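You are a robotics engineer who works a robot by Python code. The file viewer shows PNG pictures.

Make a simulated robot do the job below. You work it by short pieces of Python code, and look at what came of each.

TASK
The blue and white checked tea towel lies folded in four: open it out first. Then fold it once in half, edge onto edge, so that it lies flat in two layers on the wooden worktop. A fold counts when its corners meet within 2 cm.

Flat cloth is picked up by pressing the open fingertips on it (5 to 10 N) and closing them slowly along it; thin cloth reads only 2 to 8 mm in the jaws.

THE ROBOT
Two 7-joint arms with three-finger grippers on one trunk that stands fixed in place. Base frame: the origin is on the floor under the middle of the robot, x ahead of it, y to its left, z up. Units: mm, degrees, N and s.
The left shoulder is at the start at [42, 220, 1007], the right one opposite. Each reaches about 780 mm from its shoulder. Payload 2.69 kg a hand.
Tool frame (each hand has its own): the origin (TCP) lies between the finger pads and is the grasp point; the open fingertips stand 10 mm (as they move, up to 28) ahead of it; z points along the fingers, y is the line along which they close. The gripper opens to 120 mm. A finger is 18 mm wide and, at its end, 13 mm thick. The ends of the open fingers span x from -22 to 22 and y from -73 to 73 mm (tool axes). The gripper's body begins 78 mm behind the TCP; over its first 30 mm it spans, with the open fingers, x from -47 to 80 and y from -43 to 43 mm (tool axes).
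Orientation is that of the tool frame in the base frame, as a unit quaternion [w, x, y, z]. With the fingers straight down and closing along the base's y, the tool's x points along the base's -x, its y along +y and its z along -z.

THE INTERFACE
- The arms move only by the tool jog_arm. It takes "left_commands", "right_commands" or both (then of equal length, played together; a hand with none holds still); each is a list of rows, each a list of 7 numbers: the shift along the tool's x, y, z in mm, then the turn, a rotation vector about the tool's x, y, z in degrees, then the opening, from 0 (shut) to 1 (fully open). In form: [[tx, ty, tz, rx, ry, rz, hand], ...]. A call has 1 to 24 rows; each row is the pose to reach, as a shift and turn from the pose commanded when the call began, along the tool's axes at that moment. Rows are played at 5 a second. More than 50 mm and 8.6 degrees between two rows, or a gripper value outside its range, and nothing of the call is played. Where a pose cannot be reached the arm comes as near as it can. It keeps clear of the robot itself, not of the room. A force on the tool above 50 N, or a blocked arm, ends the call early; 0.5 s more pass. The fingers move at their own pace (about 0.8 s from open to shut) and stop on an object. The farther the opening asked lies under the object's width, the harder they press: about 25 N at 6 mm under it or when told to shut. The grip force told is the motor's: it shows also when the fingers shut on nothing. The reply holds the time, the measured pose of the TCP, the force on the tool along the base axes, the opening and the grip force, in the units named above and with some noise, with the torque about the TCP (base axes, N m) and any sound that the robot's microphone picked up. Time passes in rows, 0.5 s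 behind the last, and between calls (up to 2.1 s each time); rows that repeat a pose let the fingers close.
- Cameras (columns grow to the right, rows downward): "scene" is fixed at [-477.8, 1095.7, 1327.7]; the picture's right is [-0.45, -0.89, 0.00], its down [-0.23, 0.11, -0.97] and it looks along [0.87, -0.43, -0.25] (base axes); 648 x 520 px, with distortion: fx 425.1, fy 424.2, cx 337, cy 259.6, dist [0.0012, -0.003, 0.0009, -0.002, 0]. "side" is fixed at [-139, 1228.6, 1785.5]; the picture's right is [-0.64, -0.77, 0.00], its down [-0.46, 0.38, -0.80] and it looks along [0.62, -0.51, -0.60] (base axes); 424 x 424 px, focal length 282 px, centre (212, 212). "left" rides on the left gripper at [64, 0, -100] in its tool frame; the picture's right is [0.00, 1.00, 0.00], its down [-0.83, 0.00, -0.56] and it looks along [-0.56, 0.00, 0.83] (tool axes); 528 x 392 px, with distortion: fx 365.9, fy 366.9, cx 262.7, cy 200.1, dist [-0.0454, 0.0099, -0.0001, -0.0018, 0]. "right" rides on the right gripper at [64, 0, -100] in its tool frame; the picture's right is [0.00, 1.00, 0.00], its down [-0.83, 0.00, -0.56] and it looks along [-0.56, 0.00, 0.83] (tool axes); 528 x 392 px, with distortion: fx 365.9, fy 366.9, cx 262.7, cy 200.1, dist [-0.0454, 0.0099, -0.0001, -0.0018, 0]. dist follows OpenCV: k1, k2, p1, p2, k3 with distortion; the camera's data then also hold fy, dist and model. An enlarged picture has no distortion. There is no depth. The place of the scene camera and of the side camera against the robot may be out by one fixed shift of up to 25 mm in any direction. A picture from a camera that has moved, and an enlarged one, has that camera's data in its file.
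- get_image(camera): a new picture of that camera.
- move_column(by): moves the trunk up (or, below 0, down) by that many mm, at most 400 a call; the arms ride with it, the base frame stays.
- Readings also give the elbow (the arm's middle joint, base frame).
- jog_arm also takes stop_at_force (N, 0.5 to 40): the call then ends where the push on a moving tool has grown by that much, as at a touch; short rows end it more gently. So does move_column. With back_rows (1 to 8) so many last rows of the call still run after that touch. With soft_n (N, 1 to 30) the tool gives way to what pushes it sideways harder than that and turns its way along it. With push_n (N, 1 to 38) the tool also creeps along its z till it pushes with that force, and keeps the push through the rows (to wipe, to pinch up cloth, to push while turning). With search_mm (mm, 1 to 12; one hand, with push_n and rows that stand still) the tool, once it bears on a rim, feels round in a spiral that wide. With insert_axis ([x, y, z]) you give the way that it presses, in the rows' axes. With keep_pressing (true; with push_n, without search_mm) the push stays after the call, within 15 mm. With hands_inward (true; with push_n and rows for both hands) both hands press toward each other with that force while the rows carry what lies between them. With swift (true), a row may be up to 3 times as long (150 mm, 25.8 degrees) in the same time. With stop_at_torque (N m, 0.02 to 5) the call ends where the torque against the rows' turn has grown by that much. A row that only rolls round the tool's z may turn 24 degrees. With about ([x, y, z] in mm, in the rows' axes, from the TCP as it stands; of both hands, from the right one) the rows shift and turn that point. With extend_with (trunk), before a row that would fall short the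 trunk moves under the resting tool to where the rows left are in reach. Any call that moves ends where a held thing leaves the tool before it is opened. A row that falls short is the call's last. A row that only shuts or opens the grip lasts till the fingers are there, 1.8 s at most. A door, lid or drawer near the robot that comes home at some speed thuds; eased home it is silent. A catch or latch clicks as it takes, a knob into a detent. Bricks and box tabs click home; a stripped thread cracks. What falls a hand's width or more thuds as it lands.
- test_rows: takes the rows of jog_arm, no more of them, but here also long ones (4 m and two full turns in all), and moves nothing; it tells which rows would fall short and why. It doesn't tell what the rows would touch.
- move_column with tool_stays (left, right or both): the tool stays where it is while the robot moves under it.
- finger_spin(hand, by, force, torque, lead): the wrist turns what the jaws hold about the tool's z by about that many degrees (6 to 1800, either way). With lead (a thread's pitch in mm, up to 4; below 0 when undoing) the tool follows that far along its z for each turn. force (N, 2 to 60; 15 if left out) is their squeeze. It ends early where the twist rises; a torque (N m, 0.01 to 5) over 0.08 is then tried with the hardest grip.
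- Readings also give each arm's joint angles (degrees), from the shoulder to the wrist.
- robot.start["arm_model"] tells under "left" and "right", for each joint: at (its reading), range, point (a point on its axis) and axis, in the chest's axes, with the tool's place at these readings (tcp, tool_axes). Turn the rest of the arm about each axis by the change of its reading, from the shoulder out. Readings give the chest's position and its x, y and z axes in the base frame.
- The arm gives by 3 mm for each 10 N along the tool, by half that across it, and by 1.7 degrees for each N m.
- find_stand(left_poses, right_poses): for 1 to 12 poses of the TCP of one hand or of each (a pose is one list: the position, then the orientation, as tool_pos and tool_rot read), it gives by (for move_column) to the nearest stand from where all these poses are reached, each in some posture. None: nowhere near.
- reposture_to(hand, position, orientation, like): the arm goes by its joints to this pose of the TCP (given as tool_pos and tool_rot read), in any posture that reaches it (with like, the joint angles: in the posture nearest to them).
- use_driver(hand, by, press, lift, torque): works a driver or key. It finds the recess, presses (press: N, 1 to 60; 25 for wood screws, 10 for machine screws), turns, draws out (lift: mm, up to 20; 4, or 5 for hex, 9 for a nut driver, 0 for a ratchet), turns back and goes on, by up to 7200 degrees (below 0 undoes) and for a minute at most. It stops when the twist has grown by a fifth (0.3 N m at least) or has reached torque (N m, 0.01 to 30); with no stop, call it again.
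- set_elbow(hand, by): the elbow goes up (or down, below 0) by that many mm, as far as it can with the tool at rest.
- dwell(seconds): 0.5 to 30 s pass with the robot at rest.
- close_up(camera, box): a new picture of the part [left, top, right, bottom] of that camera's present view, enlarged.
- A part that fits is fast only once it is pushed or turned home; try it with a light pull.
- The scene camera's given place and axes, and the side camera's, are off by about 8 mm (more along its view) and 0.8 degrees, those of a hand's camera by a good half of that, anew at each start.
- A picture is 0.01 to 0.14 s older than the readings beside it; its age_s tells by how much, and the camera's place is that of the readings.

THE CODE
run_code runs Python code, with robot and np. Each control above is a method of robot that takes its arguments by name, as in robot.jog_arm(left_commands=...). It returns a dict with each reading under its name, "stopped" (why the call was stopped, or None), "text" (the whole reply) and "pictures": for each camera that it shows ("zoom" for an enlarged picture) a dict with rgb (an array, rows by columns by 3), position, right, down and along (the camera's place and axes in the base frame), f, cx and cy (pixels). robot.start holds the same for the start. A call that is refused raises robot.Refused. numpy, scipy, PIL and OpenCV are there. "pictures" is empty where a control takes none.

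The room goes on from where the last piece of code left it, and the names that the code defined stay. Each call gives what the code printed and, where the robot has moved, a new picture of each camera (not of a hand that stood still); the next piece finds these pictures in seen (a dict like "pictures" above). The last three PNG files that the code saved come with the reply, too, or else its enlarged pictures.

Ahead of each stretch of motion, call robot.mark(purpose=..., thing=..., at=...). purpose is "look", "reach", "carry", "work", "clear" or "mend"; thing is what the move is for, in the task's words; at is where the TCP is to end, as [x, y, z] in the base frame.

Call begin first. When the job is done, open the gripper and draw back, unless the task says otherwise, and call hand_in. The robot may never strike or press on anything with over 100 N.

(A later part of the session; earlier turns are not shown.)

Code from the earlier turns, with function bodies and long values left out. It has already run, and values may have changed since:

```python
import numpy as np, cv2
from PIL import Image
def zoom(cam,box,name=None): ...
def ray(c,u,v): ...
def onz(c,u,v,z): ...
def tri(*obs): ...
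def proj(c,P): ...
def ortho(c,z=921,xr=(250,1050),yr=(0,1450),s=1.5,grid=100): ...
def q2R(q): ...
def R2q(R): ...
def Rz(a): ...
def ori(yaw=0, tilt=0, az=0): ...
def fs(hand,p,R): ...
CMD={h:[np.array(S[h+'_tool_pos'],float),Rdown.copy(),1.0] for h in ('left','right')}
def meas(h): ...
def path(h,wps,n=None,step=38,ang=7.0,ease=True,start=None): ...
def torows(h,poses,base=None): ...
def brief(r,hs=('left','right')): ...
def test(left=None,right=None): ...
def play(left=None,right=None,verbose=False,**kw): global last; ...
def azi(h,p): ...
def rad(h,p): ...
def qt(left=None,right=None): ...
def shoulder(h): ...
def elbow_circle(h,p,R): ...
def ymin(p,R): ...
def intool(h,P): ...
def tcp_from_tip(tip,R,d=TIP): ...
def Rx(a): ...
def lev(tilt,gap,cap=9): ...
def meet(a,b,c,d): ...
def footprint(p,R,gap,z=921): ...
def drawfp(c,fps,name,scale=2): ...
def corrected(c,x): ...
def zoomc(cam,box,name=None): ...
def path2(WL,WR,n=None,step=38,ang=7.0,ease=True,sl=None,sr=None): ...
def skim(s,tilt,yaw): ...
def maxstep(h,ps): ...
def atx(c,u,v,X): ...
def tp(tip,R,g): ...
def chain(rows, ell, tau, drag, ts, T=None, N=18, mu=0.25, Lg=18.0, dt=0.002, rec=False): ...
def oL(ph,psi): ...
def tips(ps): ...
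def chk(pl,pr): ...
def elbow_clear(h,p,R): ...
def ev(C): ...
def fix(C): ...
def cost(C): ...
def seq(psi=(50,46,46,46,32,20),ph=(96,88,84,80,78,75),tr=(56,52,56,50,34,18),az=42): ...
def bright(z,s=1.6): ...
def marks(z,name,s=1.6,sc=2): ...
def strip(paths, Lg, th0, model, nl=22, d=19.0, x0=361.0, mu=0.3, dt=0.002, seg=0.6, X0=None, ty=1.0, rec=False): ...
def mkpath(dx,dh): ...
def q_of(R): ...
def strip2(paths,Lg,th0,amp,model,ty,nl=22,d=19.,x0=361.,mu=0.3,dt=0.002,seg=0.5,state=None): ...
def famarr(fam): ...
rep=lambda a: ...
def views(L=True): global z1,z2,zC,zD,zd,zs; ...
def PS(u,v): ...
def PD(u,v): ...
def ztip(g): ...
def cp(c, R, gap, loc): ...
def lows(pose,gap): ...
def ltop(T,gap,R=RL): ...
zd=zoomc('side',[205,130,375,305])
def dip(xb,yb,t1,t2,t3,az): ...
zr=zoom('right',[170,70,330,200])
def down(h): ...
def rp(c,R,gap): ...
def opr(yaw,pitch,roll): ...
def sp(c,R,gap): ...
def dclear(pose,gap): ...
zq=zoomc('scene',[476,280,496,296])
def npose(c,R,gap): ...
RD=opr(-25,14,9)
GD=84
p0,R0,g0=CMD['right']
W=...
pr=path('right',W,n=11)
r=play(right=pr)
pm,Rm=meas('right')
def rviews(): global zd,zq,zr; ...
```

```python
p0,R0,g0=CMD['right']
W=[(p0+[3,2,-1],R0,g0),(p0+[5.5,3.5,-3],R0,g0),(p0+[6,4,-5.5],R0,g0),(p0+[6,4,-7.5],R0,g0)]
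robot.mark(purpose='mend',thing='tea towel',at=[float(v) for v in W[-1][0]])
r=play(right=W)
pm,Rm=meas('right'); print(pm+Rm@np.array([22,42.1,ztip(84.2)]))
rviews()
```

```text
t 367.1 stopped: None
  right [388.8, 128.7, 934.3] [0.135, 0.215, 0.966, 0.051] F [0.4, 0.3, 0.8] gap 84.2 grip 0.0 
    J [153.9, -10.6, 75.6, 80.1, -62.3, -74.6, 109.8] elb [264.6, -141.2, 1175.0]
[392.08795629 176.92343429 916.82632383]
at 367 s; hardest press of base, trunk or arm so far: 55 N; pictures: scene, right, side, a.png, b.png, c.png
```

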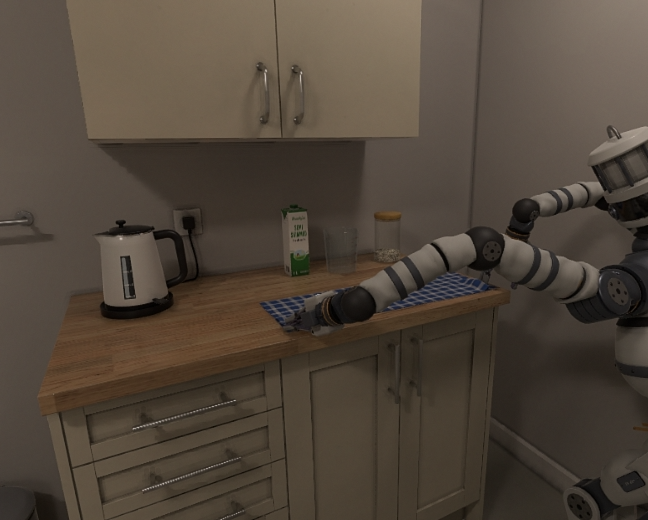

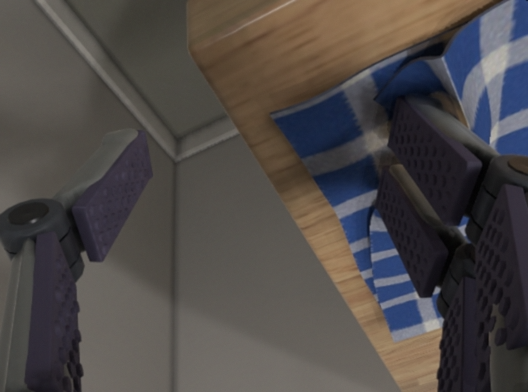

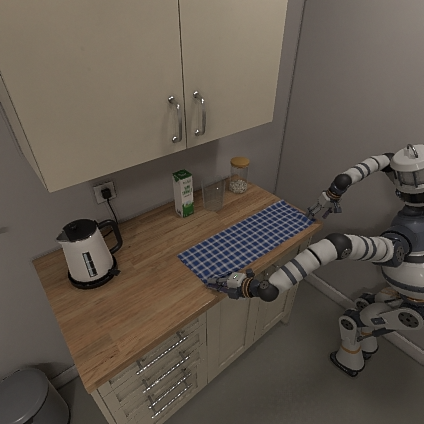

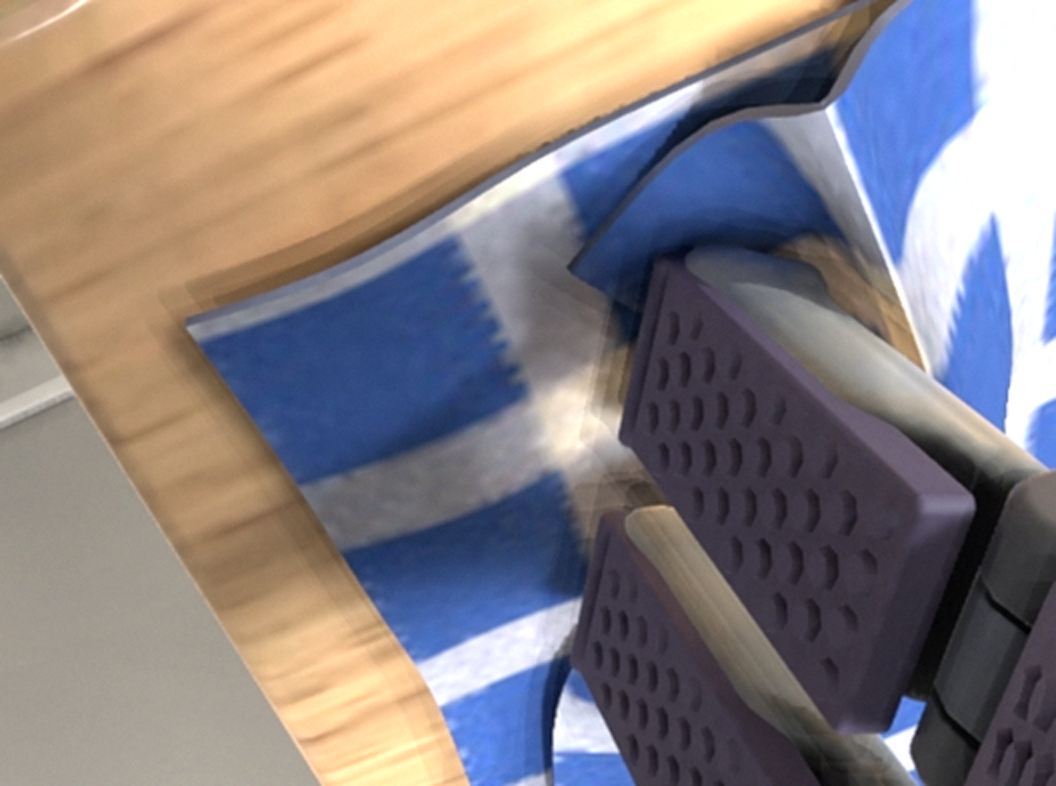

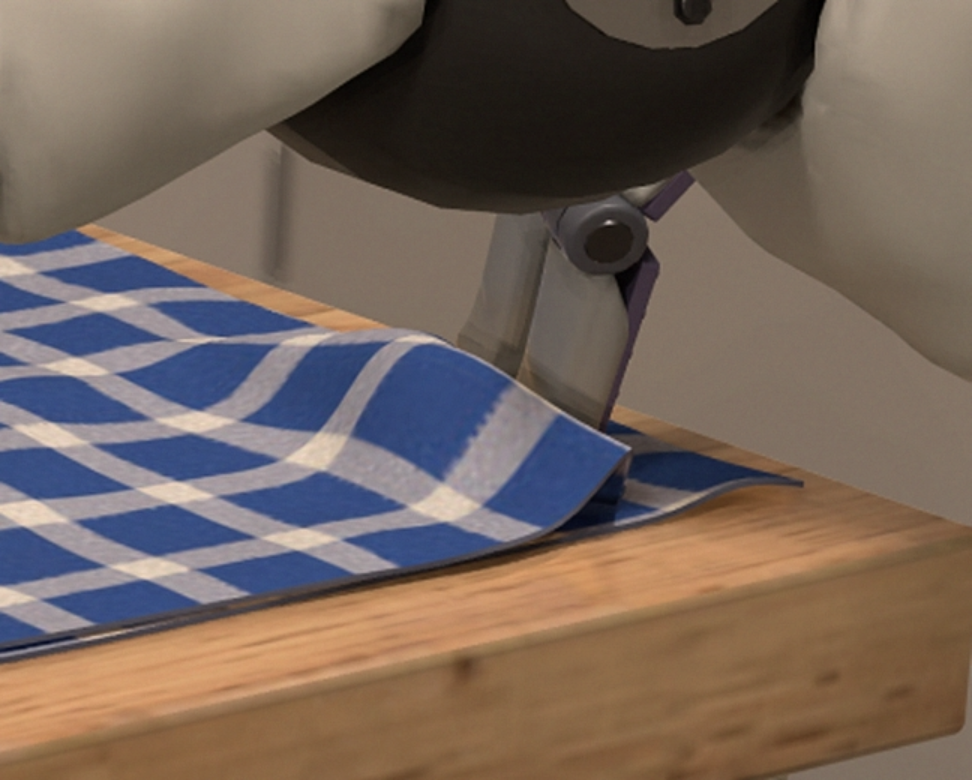

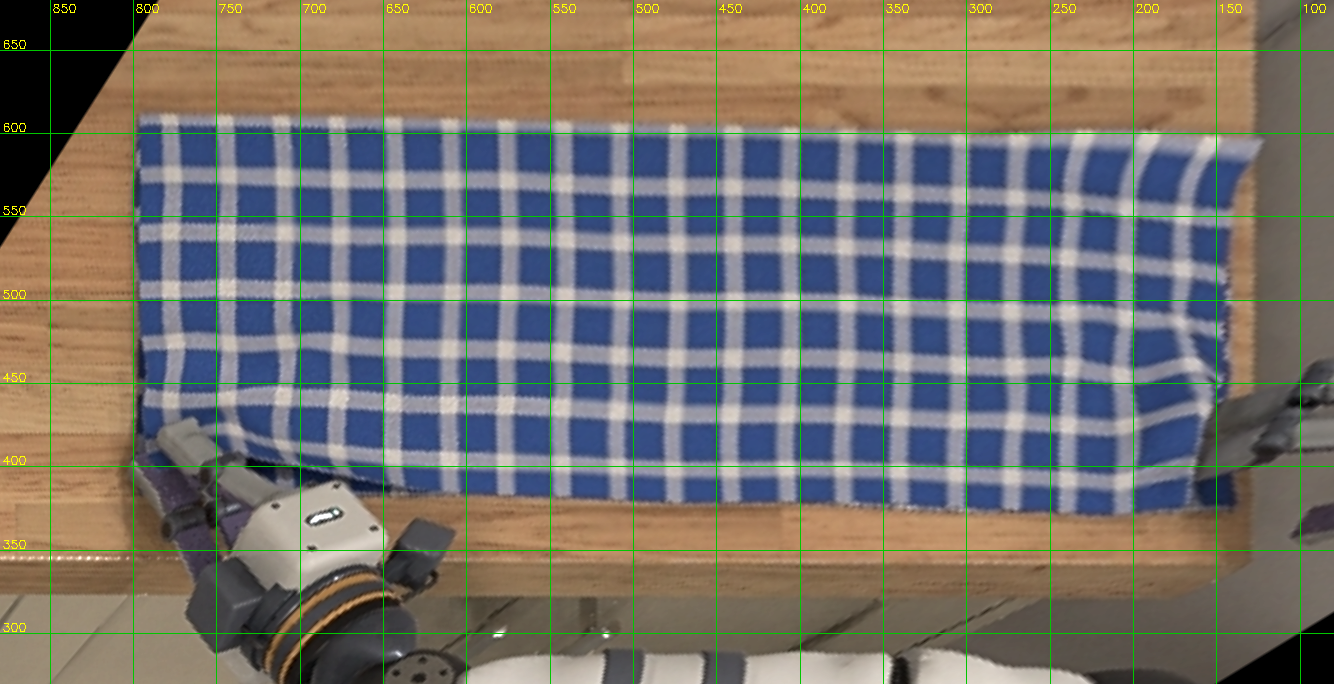

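```python
p0,R0,g0=CMD['right']
pr=[(p0+[-1,1,0],R0,g0)]*3+[(p0+[-1-0.2*d,1-d,0],R0,g0) for d in (2,6,10,14,18,22)]
robot.mark(purpose='work',thing='tea towel',at=[float(v) for v in pr[-1][0]+[0,0,-3]])
r=play(right=pr,push_n=2.5,insert_axis=down('right'))
print(r['left_contact_force'],r['left_tool_pos'])
pm,Rm=meas('right'); print(pm+Rm@np.array([22,42.1,ztip(84.2)]))
rviews()
```

```text
t 369.3 stopped: None
  right [382.6, 109.0, 930.1] [0.135, 0.216, 0.966, 0.054] F [0.4, 1.3, 1.9] gap 84.2 grip 1.5 
    J [155.3, -6.2, 74.8, 87.2, -62.6, -72.3, 111.7] elb [261.2, -161.6, 1186.1]
[0.9, -0.9, 6.0] [389.9, 777.8, 932.9]
[385.9626594  157.32474075 912.92293436]
at 369 s; hardest press of base, trunk or arm so far: 55 N; pictures: scene, right, side, a.png, b.png, c.png
```

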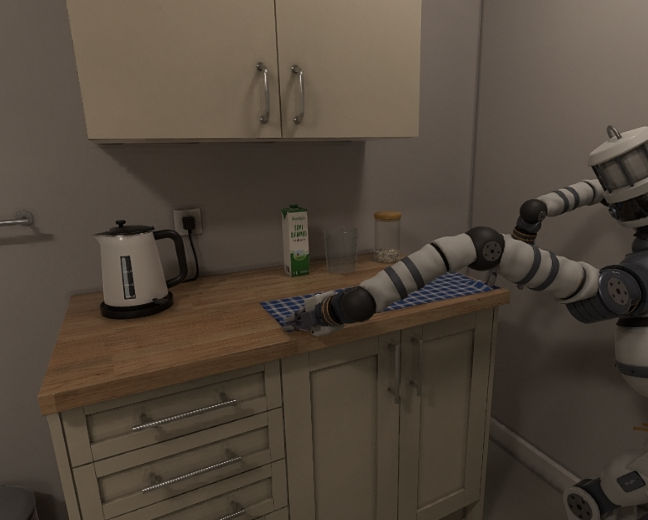

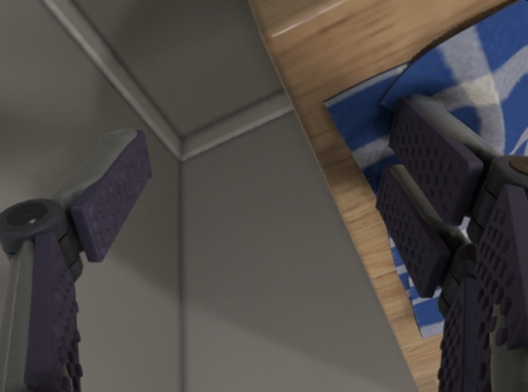

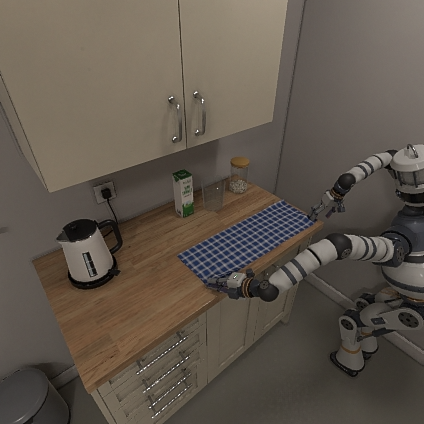

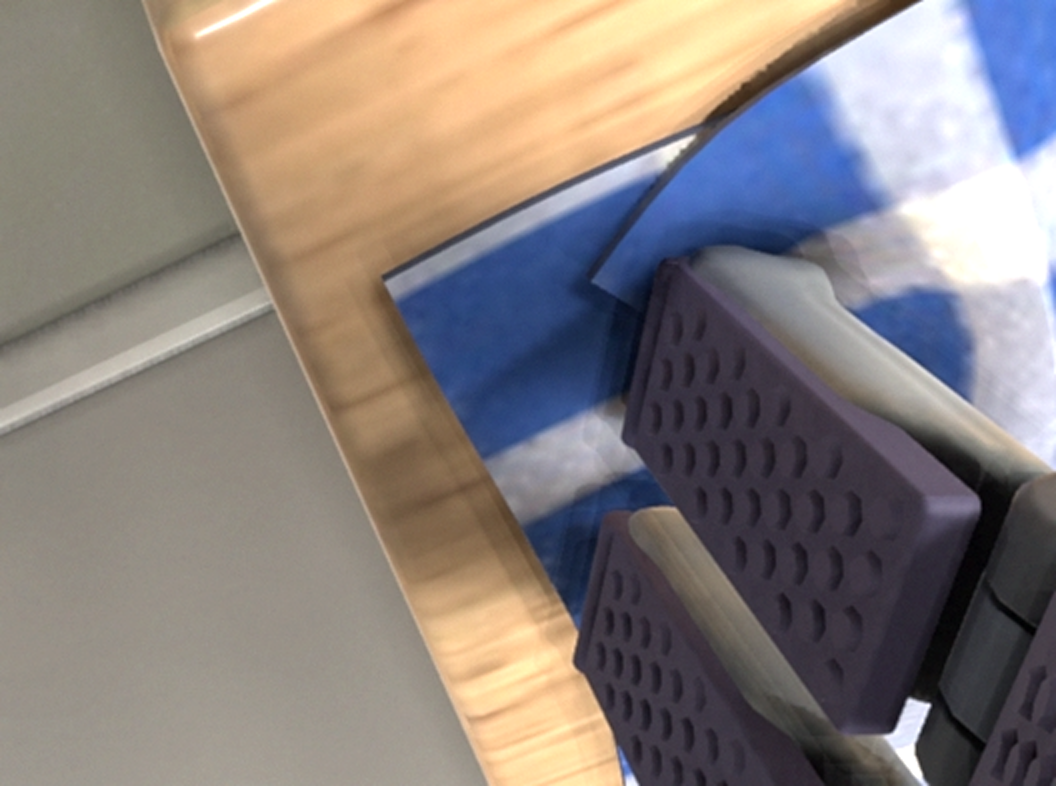

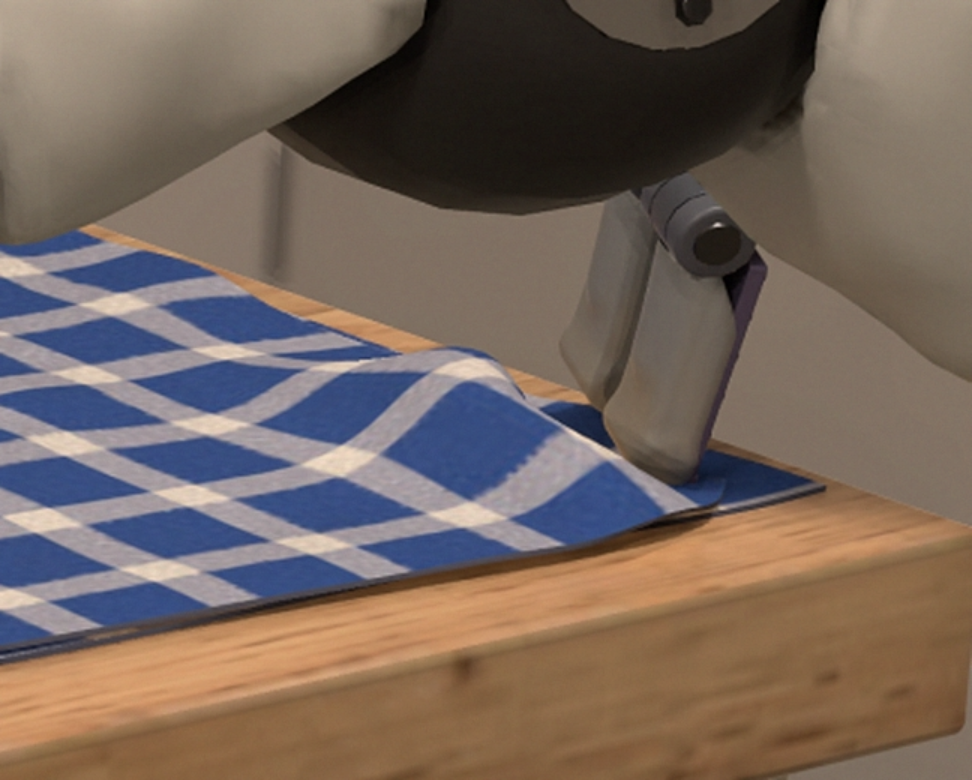

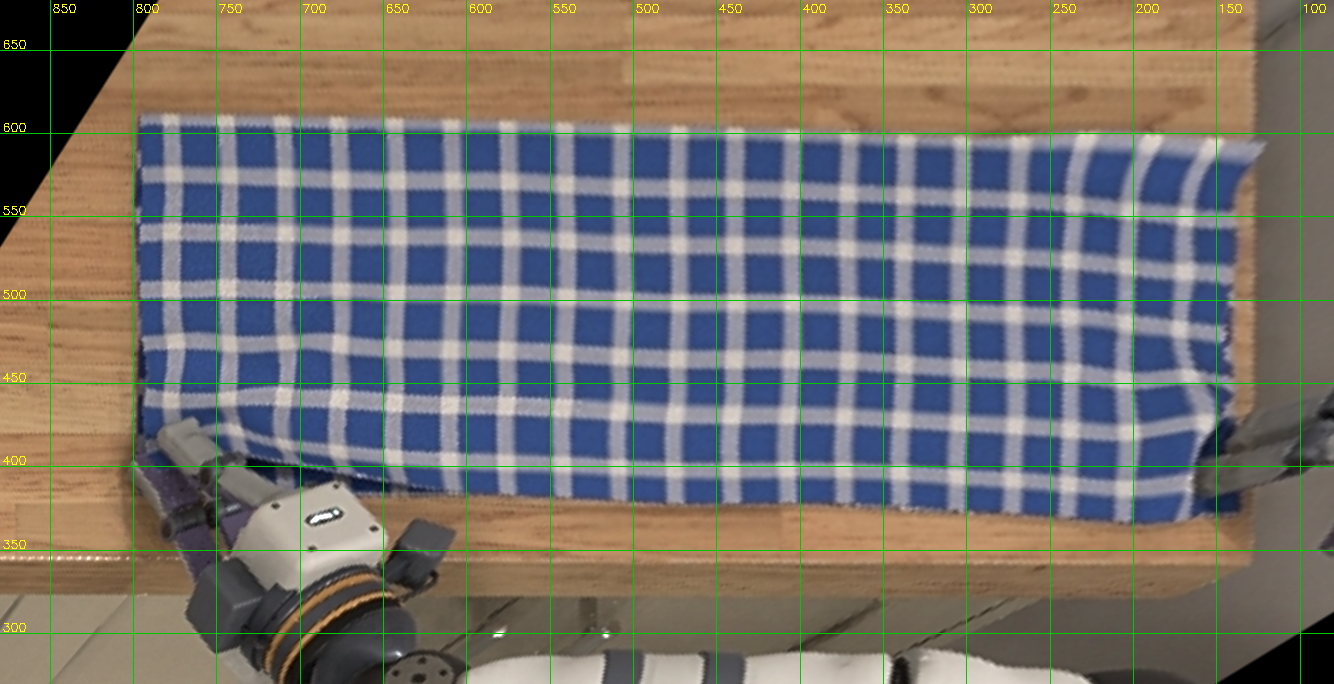

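```python
for n,(u,v),z in [('low corner',(383,275),913),('top corner',(591,280),914),('hem',(700,132),915),('hem stripe1 start',(815,60),916),('hem stripe1 start',(815,60),920),('low stripe1',(655,155),913),('pad',(665,260),913)]:
    print(n,onz(zr,u/2,v/2,z).round(1))
zz=zoom('right',[330,0,528,220]); Image.fromarray(cv2.resize(bright(zz,1.3),None,fx=2,fy=2,interpolation=cv2.INTER_CUBIC)).save('a.png')
zC=zoomc('side',[272,190,325,243]); Image.fromarray(cv2.resize(bright(zC,1.5),None,fx=2.2,fy=2.2,interpolation=cv2.INTER_CUBIC)).save('b.png')
zD=zoomc('scene',[435,260,505,305]); Image.fromarray(cv2.resize(bright(zD,1.7),None,fx=2,fy=2,interpolation=cv2.INTER_CUBIC)).save('c.png')
```

```text
low corner [371.3 138.5 913. ]
top corner [380.6 155.1 914. ]
hem [370.2 165.6 915. ]
hem stripe1 start [367.8 174.5 916. ]
hem stripe1 start [364.8 172.7 920. ]
low stripe1 [371.9 162.5 913. ]
pad [382.9 161.9 913. ]
at 369 s; hardest press of base, trunk or arm so far: 55 N; pictures: a.png, b.png, c.png
```

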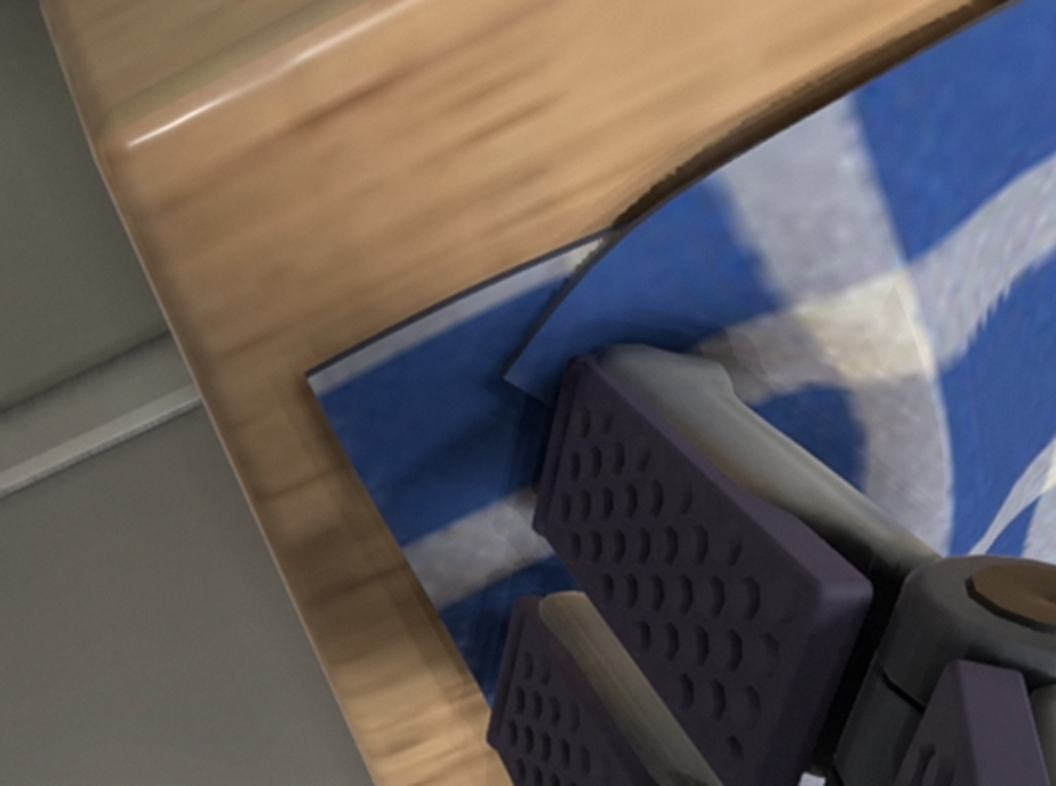

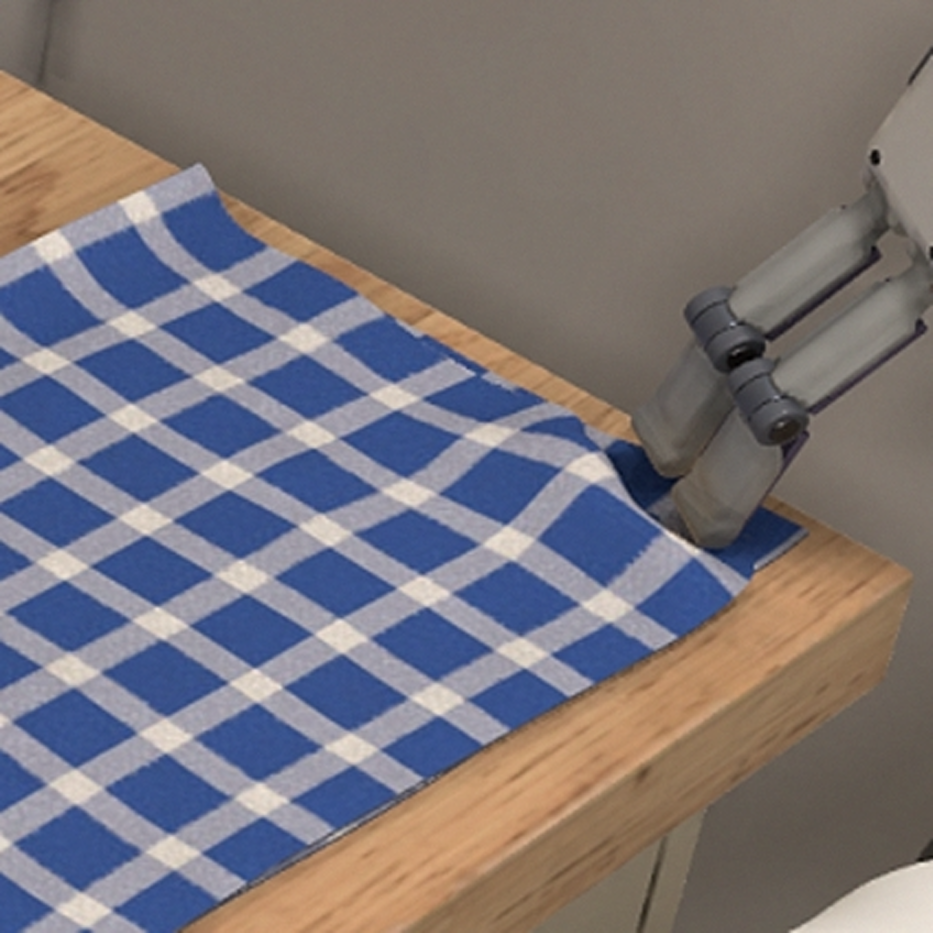

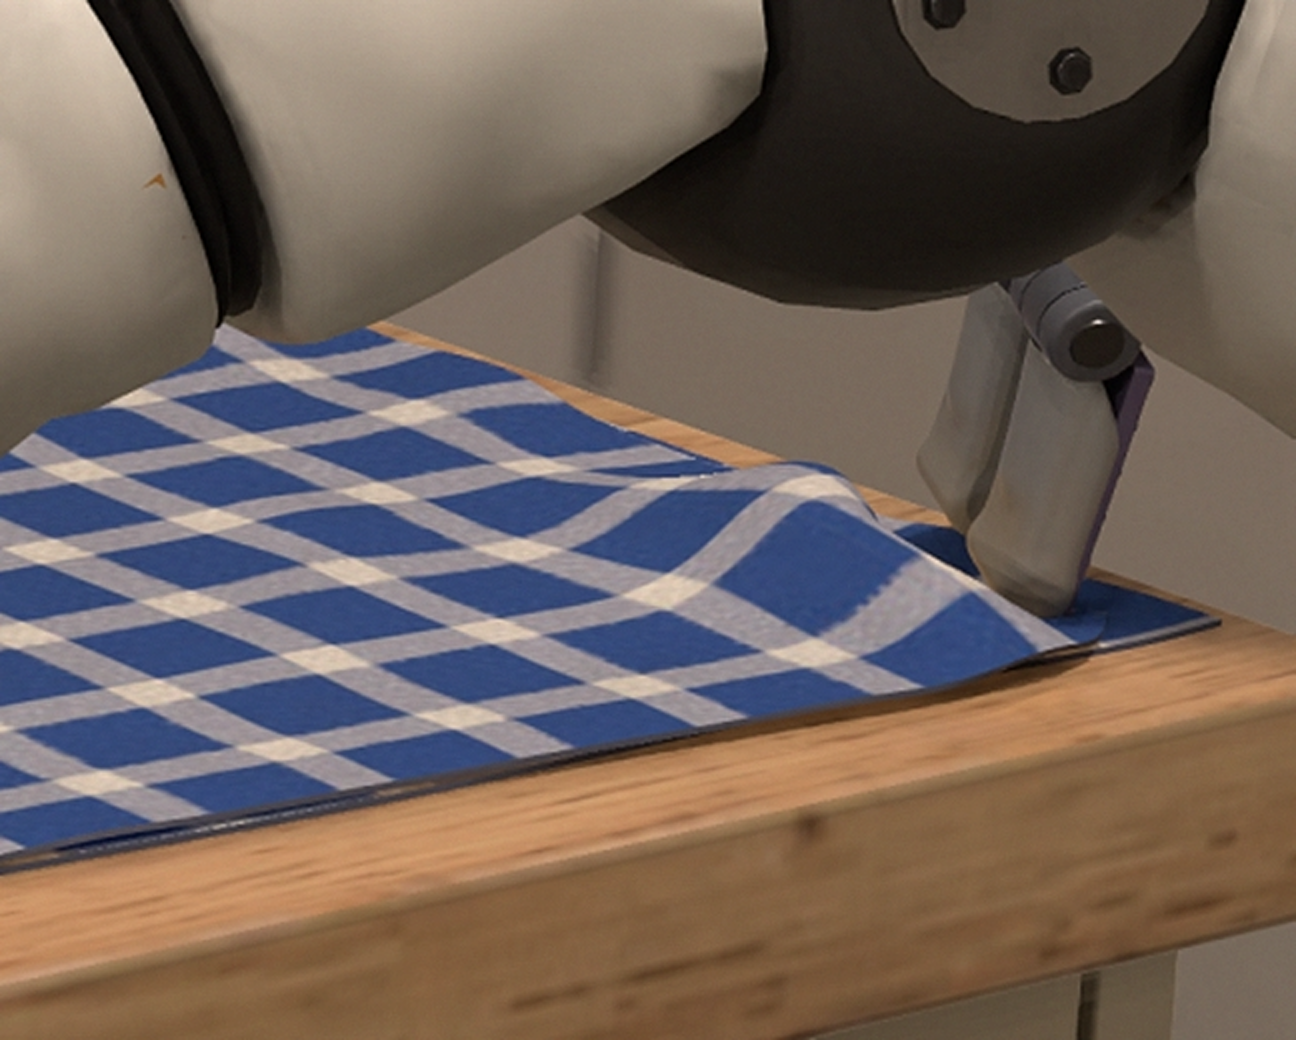

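```python
p0,R0,g0=CMD['right']
pr=[(p0+[-0.55*d,-d,0],R0,g0) for d in (2,5,8,11,14,16)]
print(qt(right=pr),round(min(ymin(p,R) for p,R,g in pr)))
robot.mark(purpose='work',thing='tea towel',at=[float(v) for v in pr[-1][0]])
r=play(right=pr,push_n=2.5,insert_axis=down('right'))
print(r['left_contact_force'],r['left_tool_pos'])
pm,Rm=meas('right'); print(pm+Rm@np.array([22,42.1,ztip(84.2)]))
def rviews():
    global zr,zC,zD
    zr=zoom('right',[280,20,528,205]); Image.fromarray(cv2.resize(bright(zr,1.5),None,fx=2,fy=2,interpolation=cv2.INTER_CUBIC)).save('a.png')
    zC=zoomc('side',[272,190,325,243]); Image.fromarray(cv2.resize(bright(zC,1.5),None,fx=2,fy=2,interpolation=cv2.INTER_CUBIC)).save('b.png')
    zD=zoomc('scene',[435,260,505,305]); Image.fromarray(cv2.resize(bright(zD,1.7),None,fx=2,fy=2,interpolation=cv2.INTER_CUBIC)).save('c.png')
rviews()
```

```text
every row is in reach -186
t 370.8 stopped: None
  right [374.1, 92.7, 932.6] [0.135, 0.216, 0.966, 0.055] F [1.5, 2.9, 1.9] gap 84.7 grip 2.0 
    J [156.8, -3.1, 74.5, 92.7, -62.6, -70.9, 113.6] elb [259.0, -175.8, 1194.6]
[0.9, -1.1, 6.7] [389.8, 777.6, 932.9]
[377.45701285 141.05870826 915.5176866 ]
at 371 s; hardest press of base, trunk or arm so far: 55 N; pictures: scene, right, side, a.png, b.png, c.png
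```

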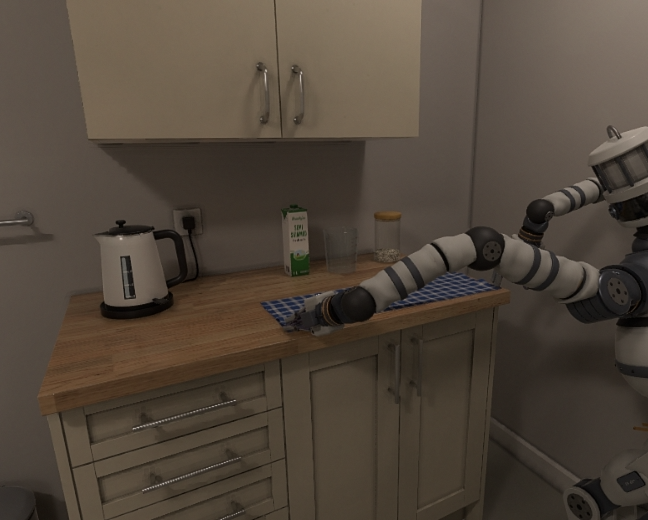

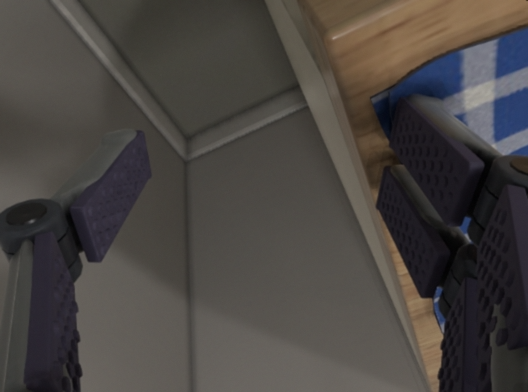

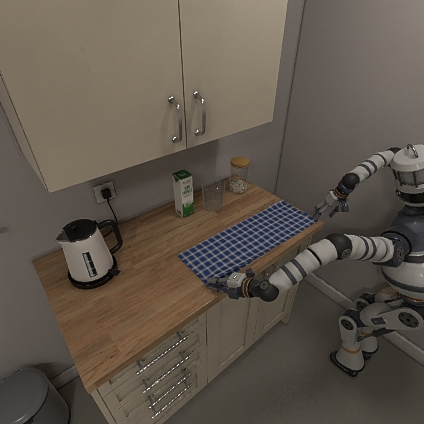

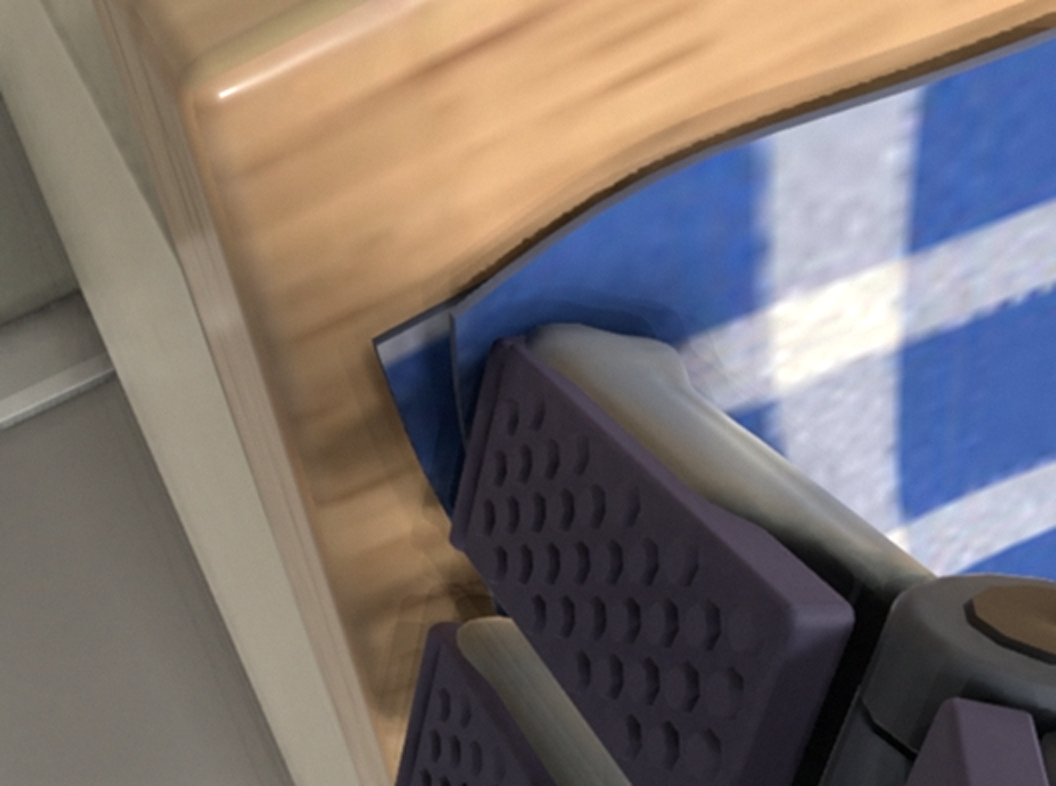

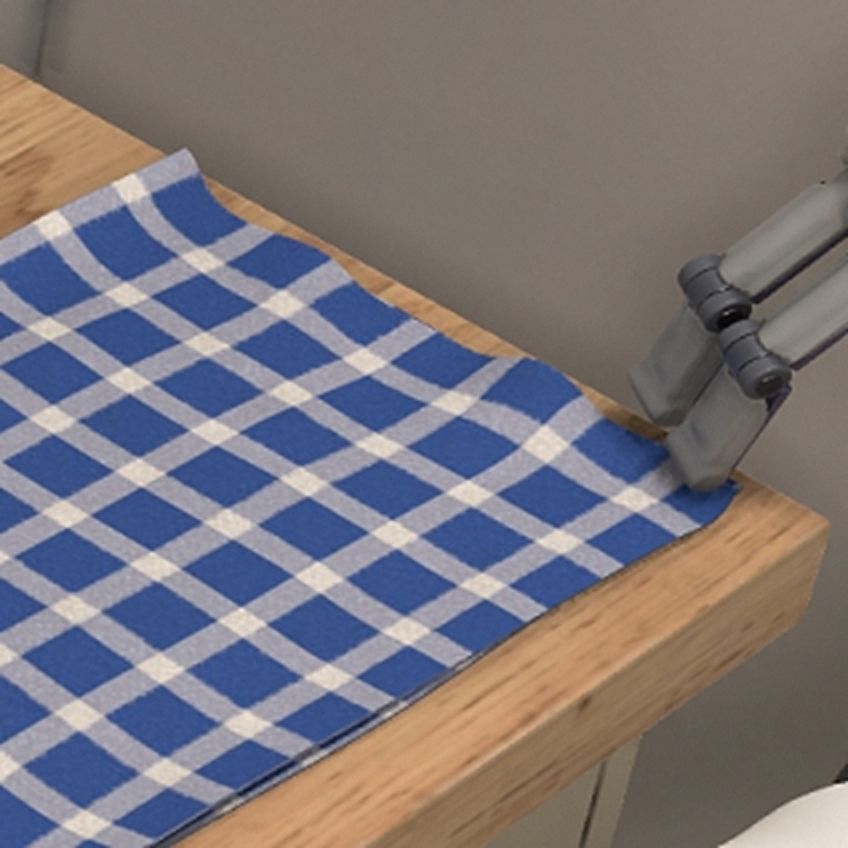

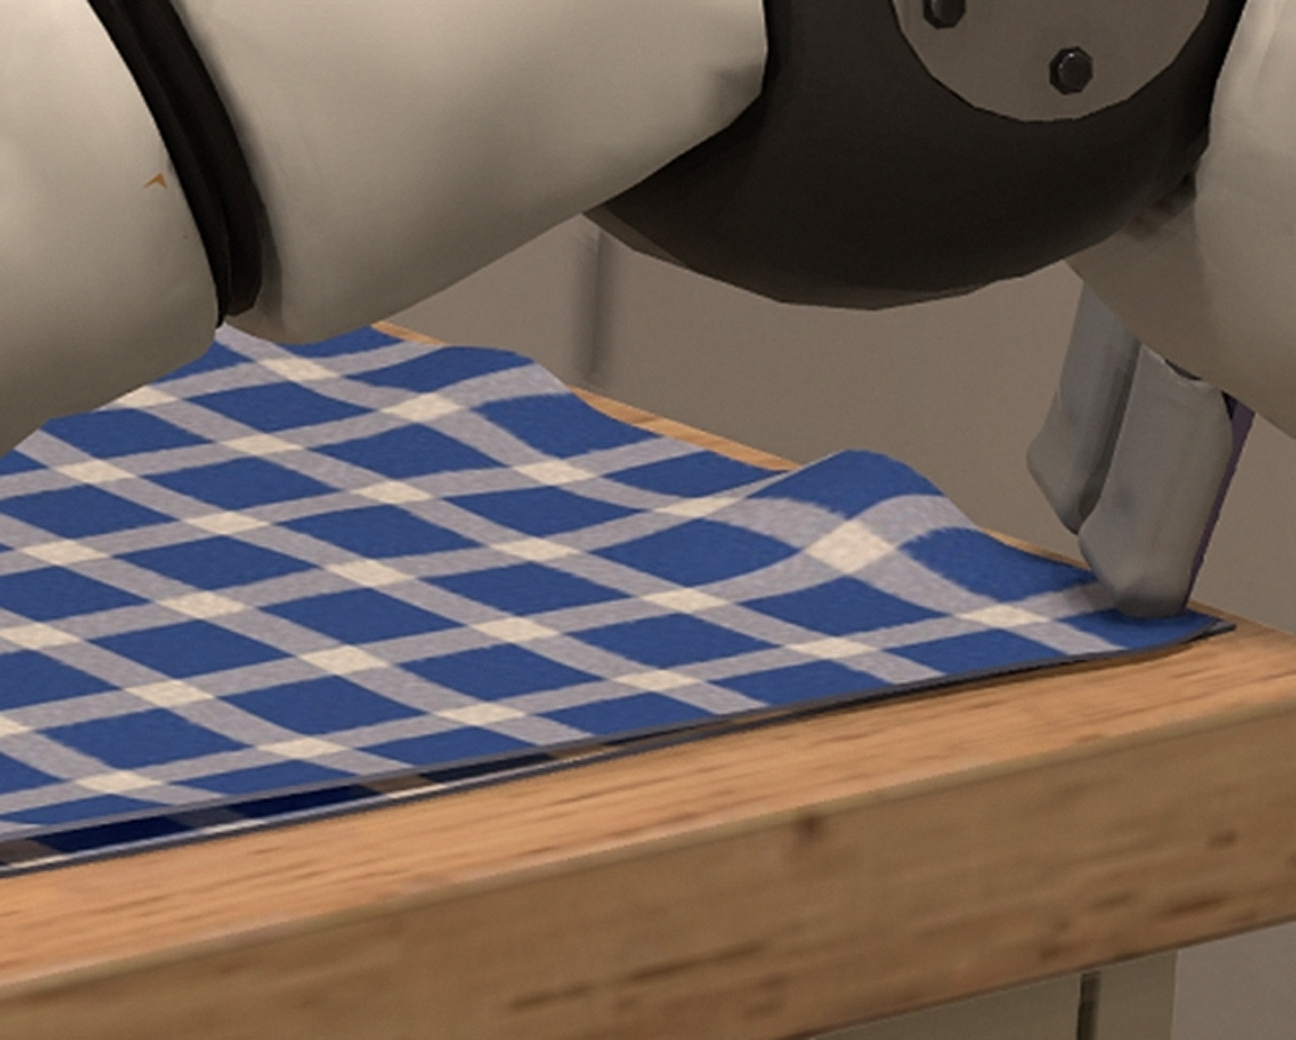

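```python
print(onz(zr,374/2,340/2,913).round(1),onz(zr,450/2,314/2,914.5).round(1))
p0,R0,g0=CMD['right']
pr=[(p0+[0,d,0],R0,g0) for d in (2,4,5)]
robot.mark(purpose='work',thing='tea towel',at=[float(v) for v in pr[-1][0]])
r=play(right=pr,push_n=2,insert_axis=down('right'))
print(r['left_contact_force'],r['left_tool_pos'])
za=zoomc('scene',[270,304,310,336]); zb=zoomc('side',[194,266,222,294])
Image.fromarray(np.hstack([cv2.resize(bright(za,1.6),(972,780)),cv2.resize(bright(zb,1.4),(780,780))])).save('a.png')
zd=zoomc('side',[170,160,335,325]); Image.fromarray(ortho(zd,z=922,xr=(270,680),yr=(80,880),s=0.6,grid=50)).save('b.png')
zr=zoom('right',[280,20,528,205]); Image.fromarray(cv2.resize(bright(zr,1.5),None,fx=2,fy=2,interpolation=cv2.INTER_CUBIC)).save('c.png')
```

```text
[369.4 138.3 913. ] [369.  143.9 914.5]
t 371.8 stopped: None
  right [372.7, 97.3, 931.6] [0.134, 0.216, 0.966, 0.053] F [0.9, -0.3, 2.6] gap 84.2 grip 0.7 
    J [156.8, -3.9, 74.6, 91.6, -62.2, -71.3, 113.3] elb [260.9, -174.4, 1194.2]
[0.1, -0.7, 5.1] [389.8, 777.8, 932.9]
at 372 s; hardest press of base, trunk or arm so far: 55 N; pictures: scene, right, side, a.png, b.png, c.png
```

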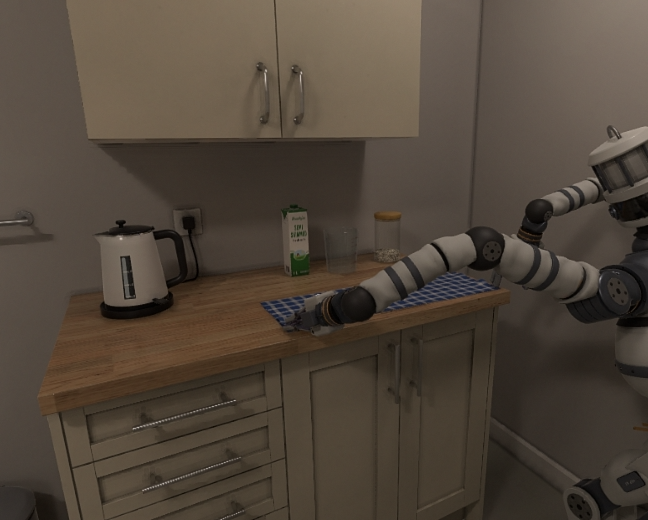

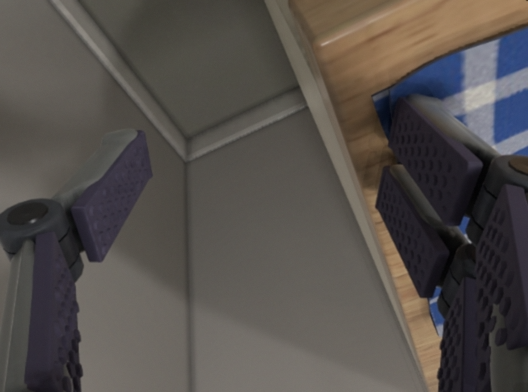

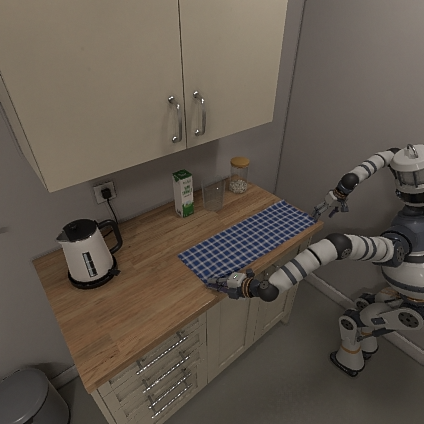

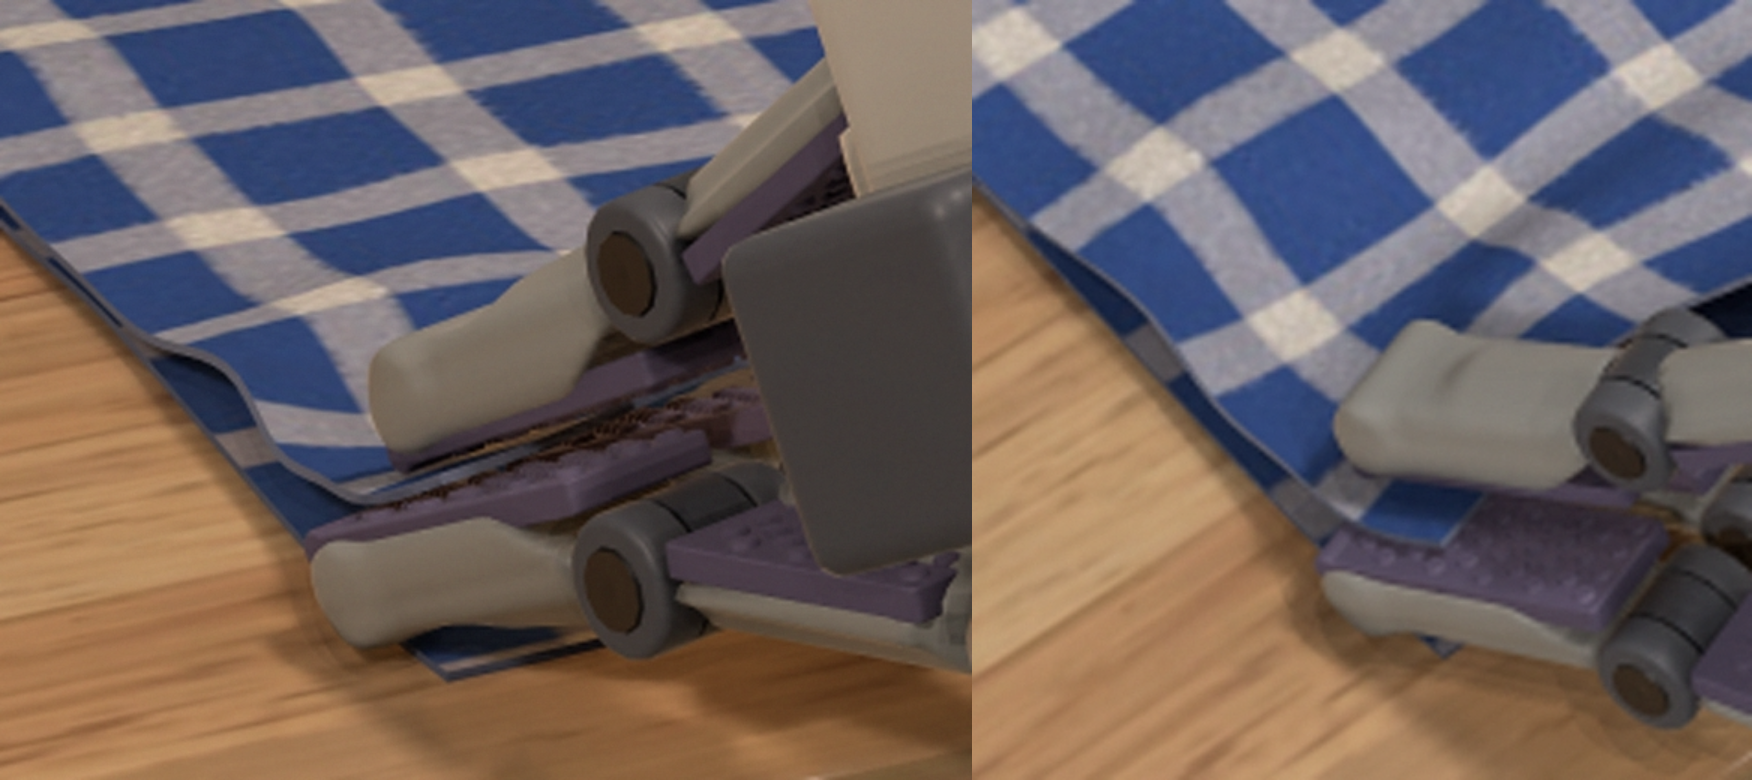

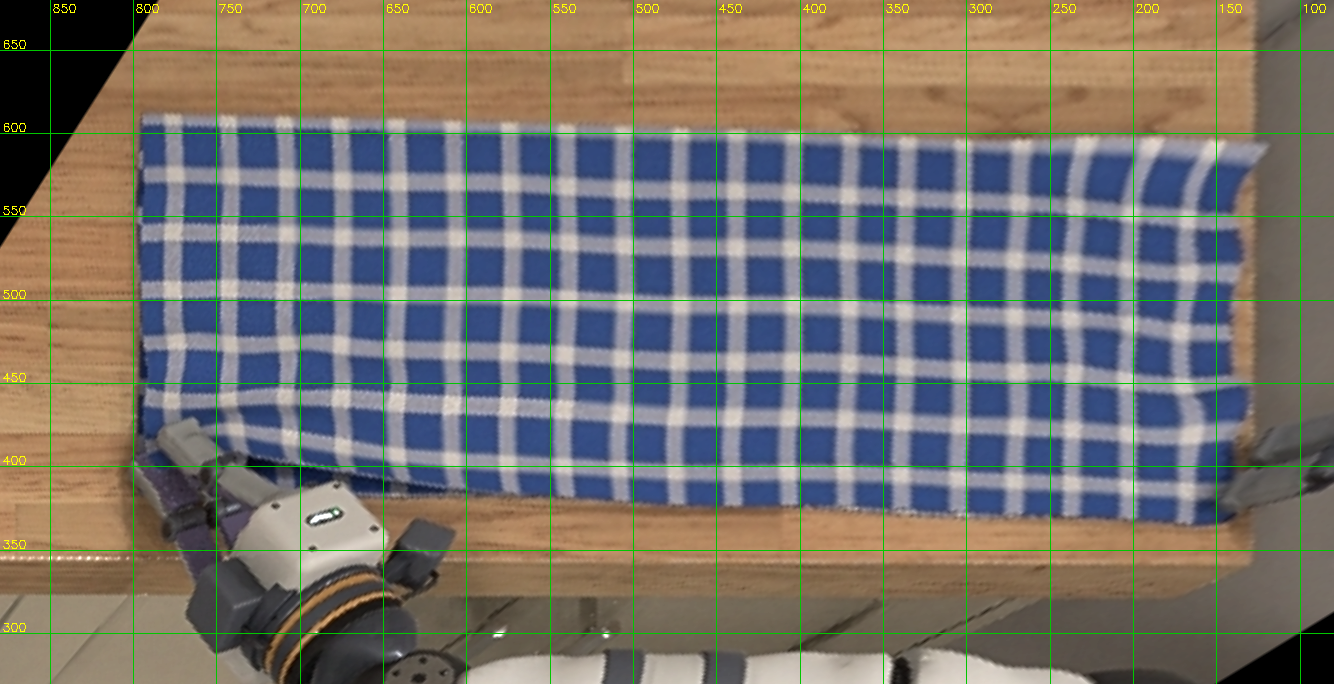

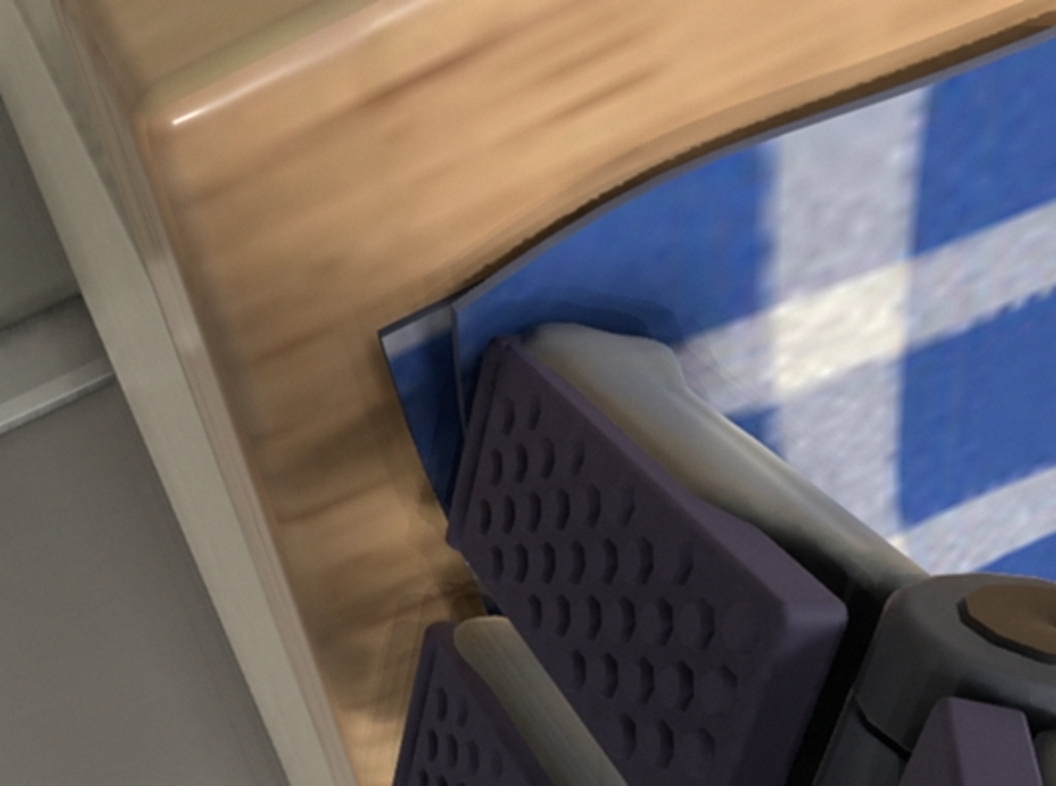

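```python
print(tri((za,*PS(449,680)),(zb,*PD(1443,657))),[tri((za,*PS(u,v)),(zb,*PD(1445,543))) for u,v in ((480,472),(520,460))])
pm,Rm=meas('left'); CMD['left'][0]=pm
print(pm+Rm@np.array([0,0,26.]))
W=[tp((413,786,932),oL(68,18),0),tp((413.5,786,941),oL(72,18),0),tp((414,786,947),oL(75,18),0),tp((414,786,948),oL(76,18),0.12),tp((413,786,948),oL(76,18),0.22),tp((411,786,948),oL(76,18),0.22),tp((403,786,948),oL(76,18),0.22),tp((388,786,948),oL(76,18),0.22),tp((371,786,949),oL(76,18),0.22),tp((356,785,952),oL(76,18),0.22),tp((345,783,960),oL(76,18),0.22),tp((340,782,968),oL(76,18),0.22)]
print(qt(left=W),maxstep('left',W))
robot.mark(purpose='clear',thing='tea towel',at=[float(v) for v in W[-1][0]])
r=play(left=W)
print(r['right_contact_force'])
views()
```

```text
(array([384.2, 794.8, 918.9]), [0.5, 0.5]) [(array([386.1, 791.2, 939. ]), [2.0, 2.0]), (array([386.3, 788.9, 938.8]), [4.0, 4.0])]
[412.23310873 785.15745903 922.00856165]
every row is in reach (np.float64(17.0), np.float64(4.0))
t 374.7 stopped: None
  left [314.1, 777.0, 971.9] [-0.498, 0.64, -0.462, 0.359] F [0.0, 0.1, 0.7] gap 26.0 grip 0.1 
    J [11.7, 127.1, 103.1, 68.8, 92.4, -60.9, -29.7] elb [81.6, 468.6, 1148.5]
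[0.3, -0.3, 3.9]
at 375 s; hardest press of base, trunk or arm so far: 55 N; pictures: scene, left, side, a.png, b.png, c.png
```

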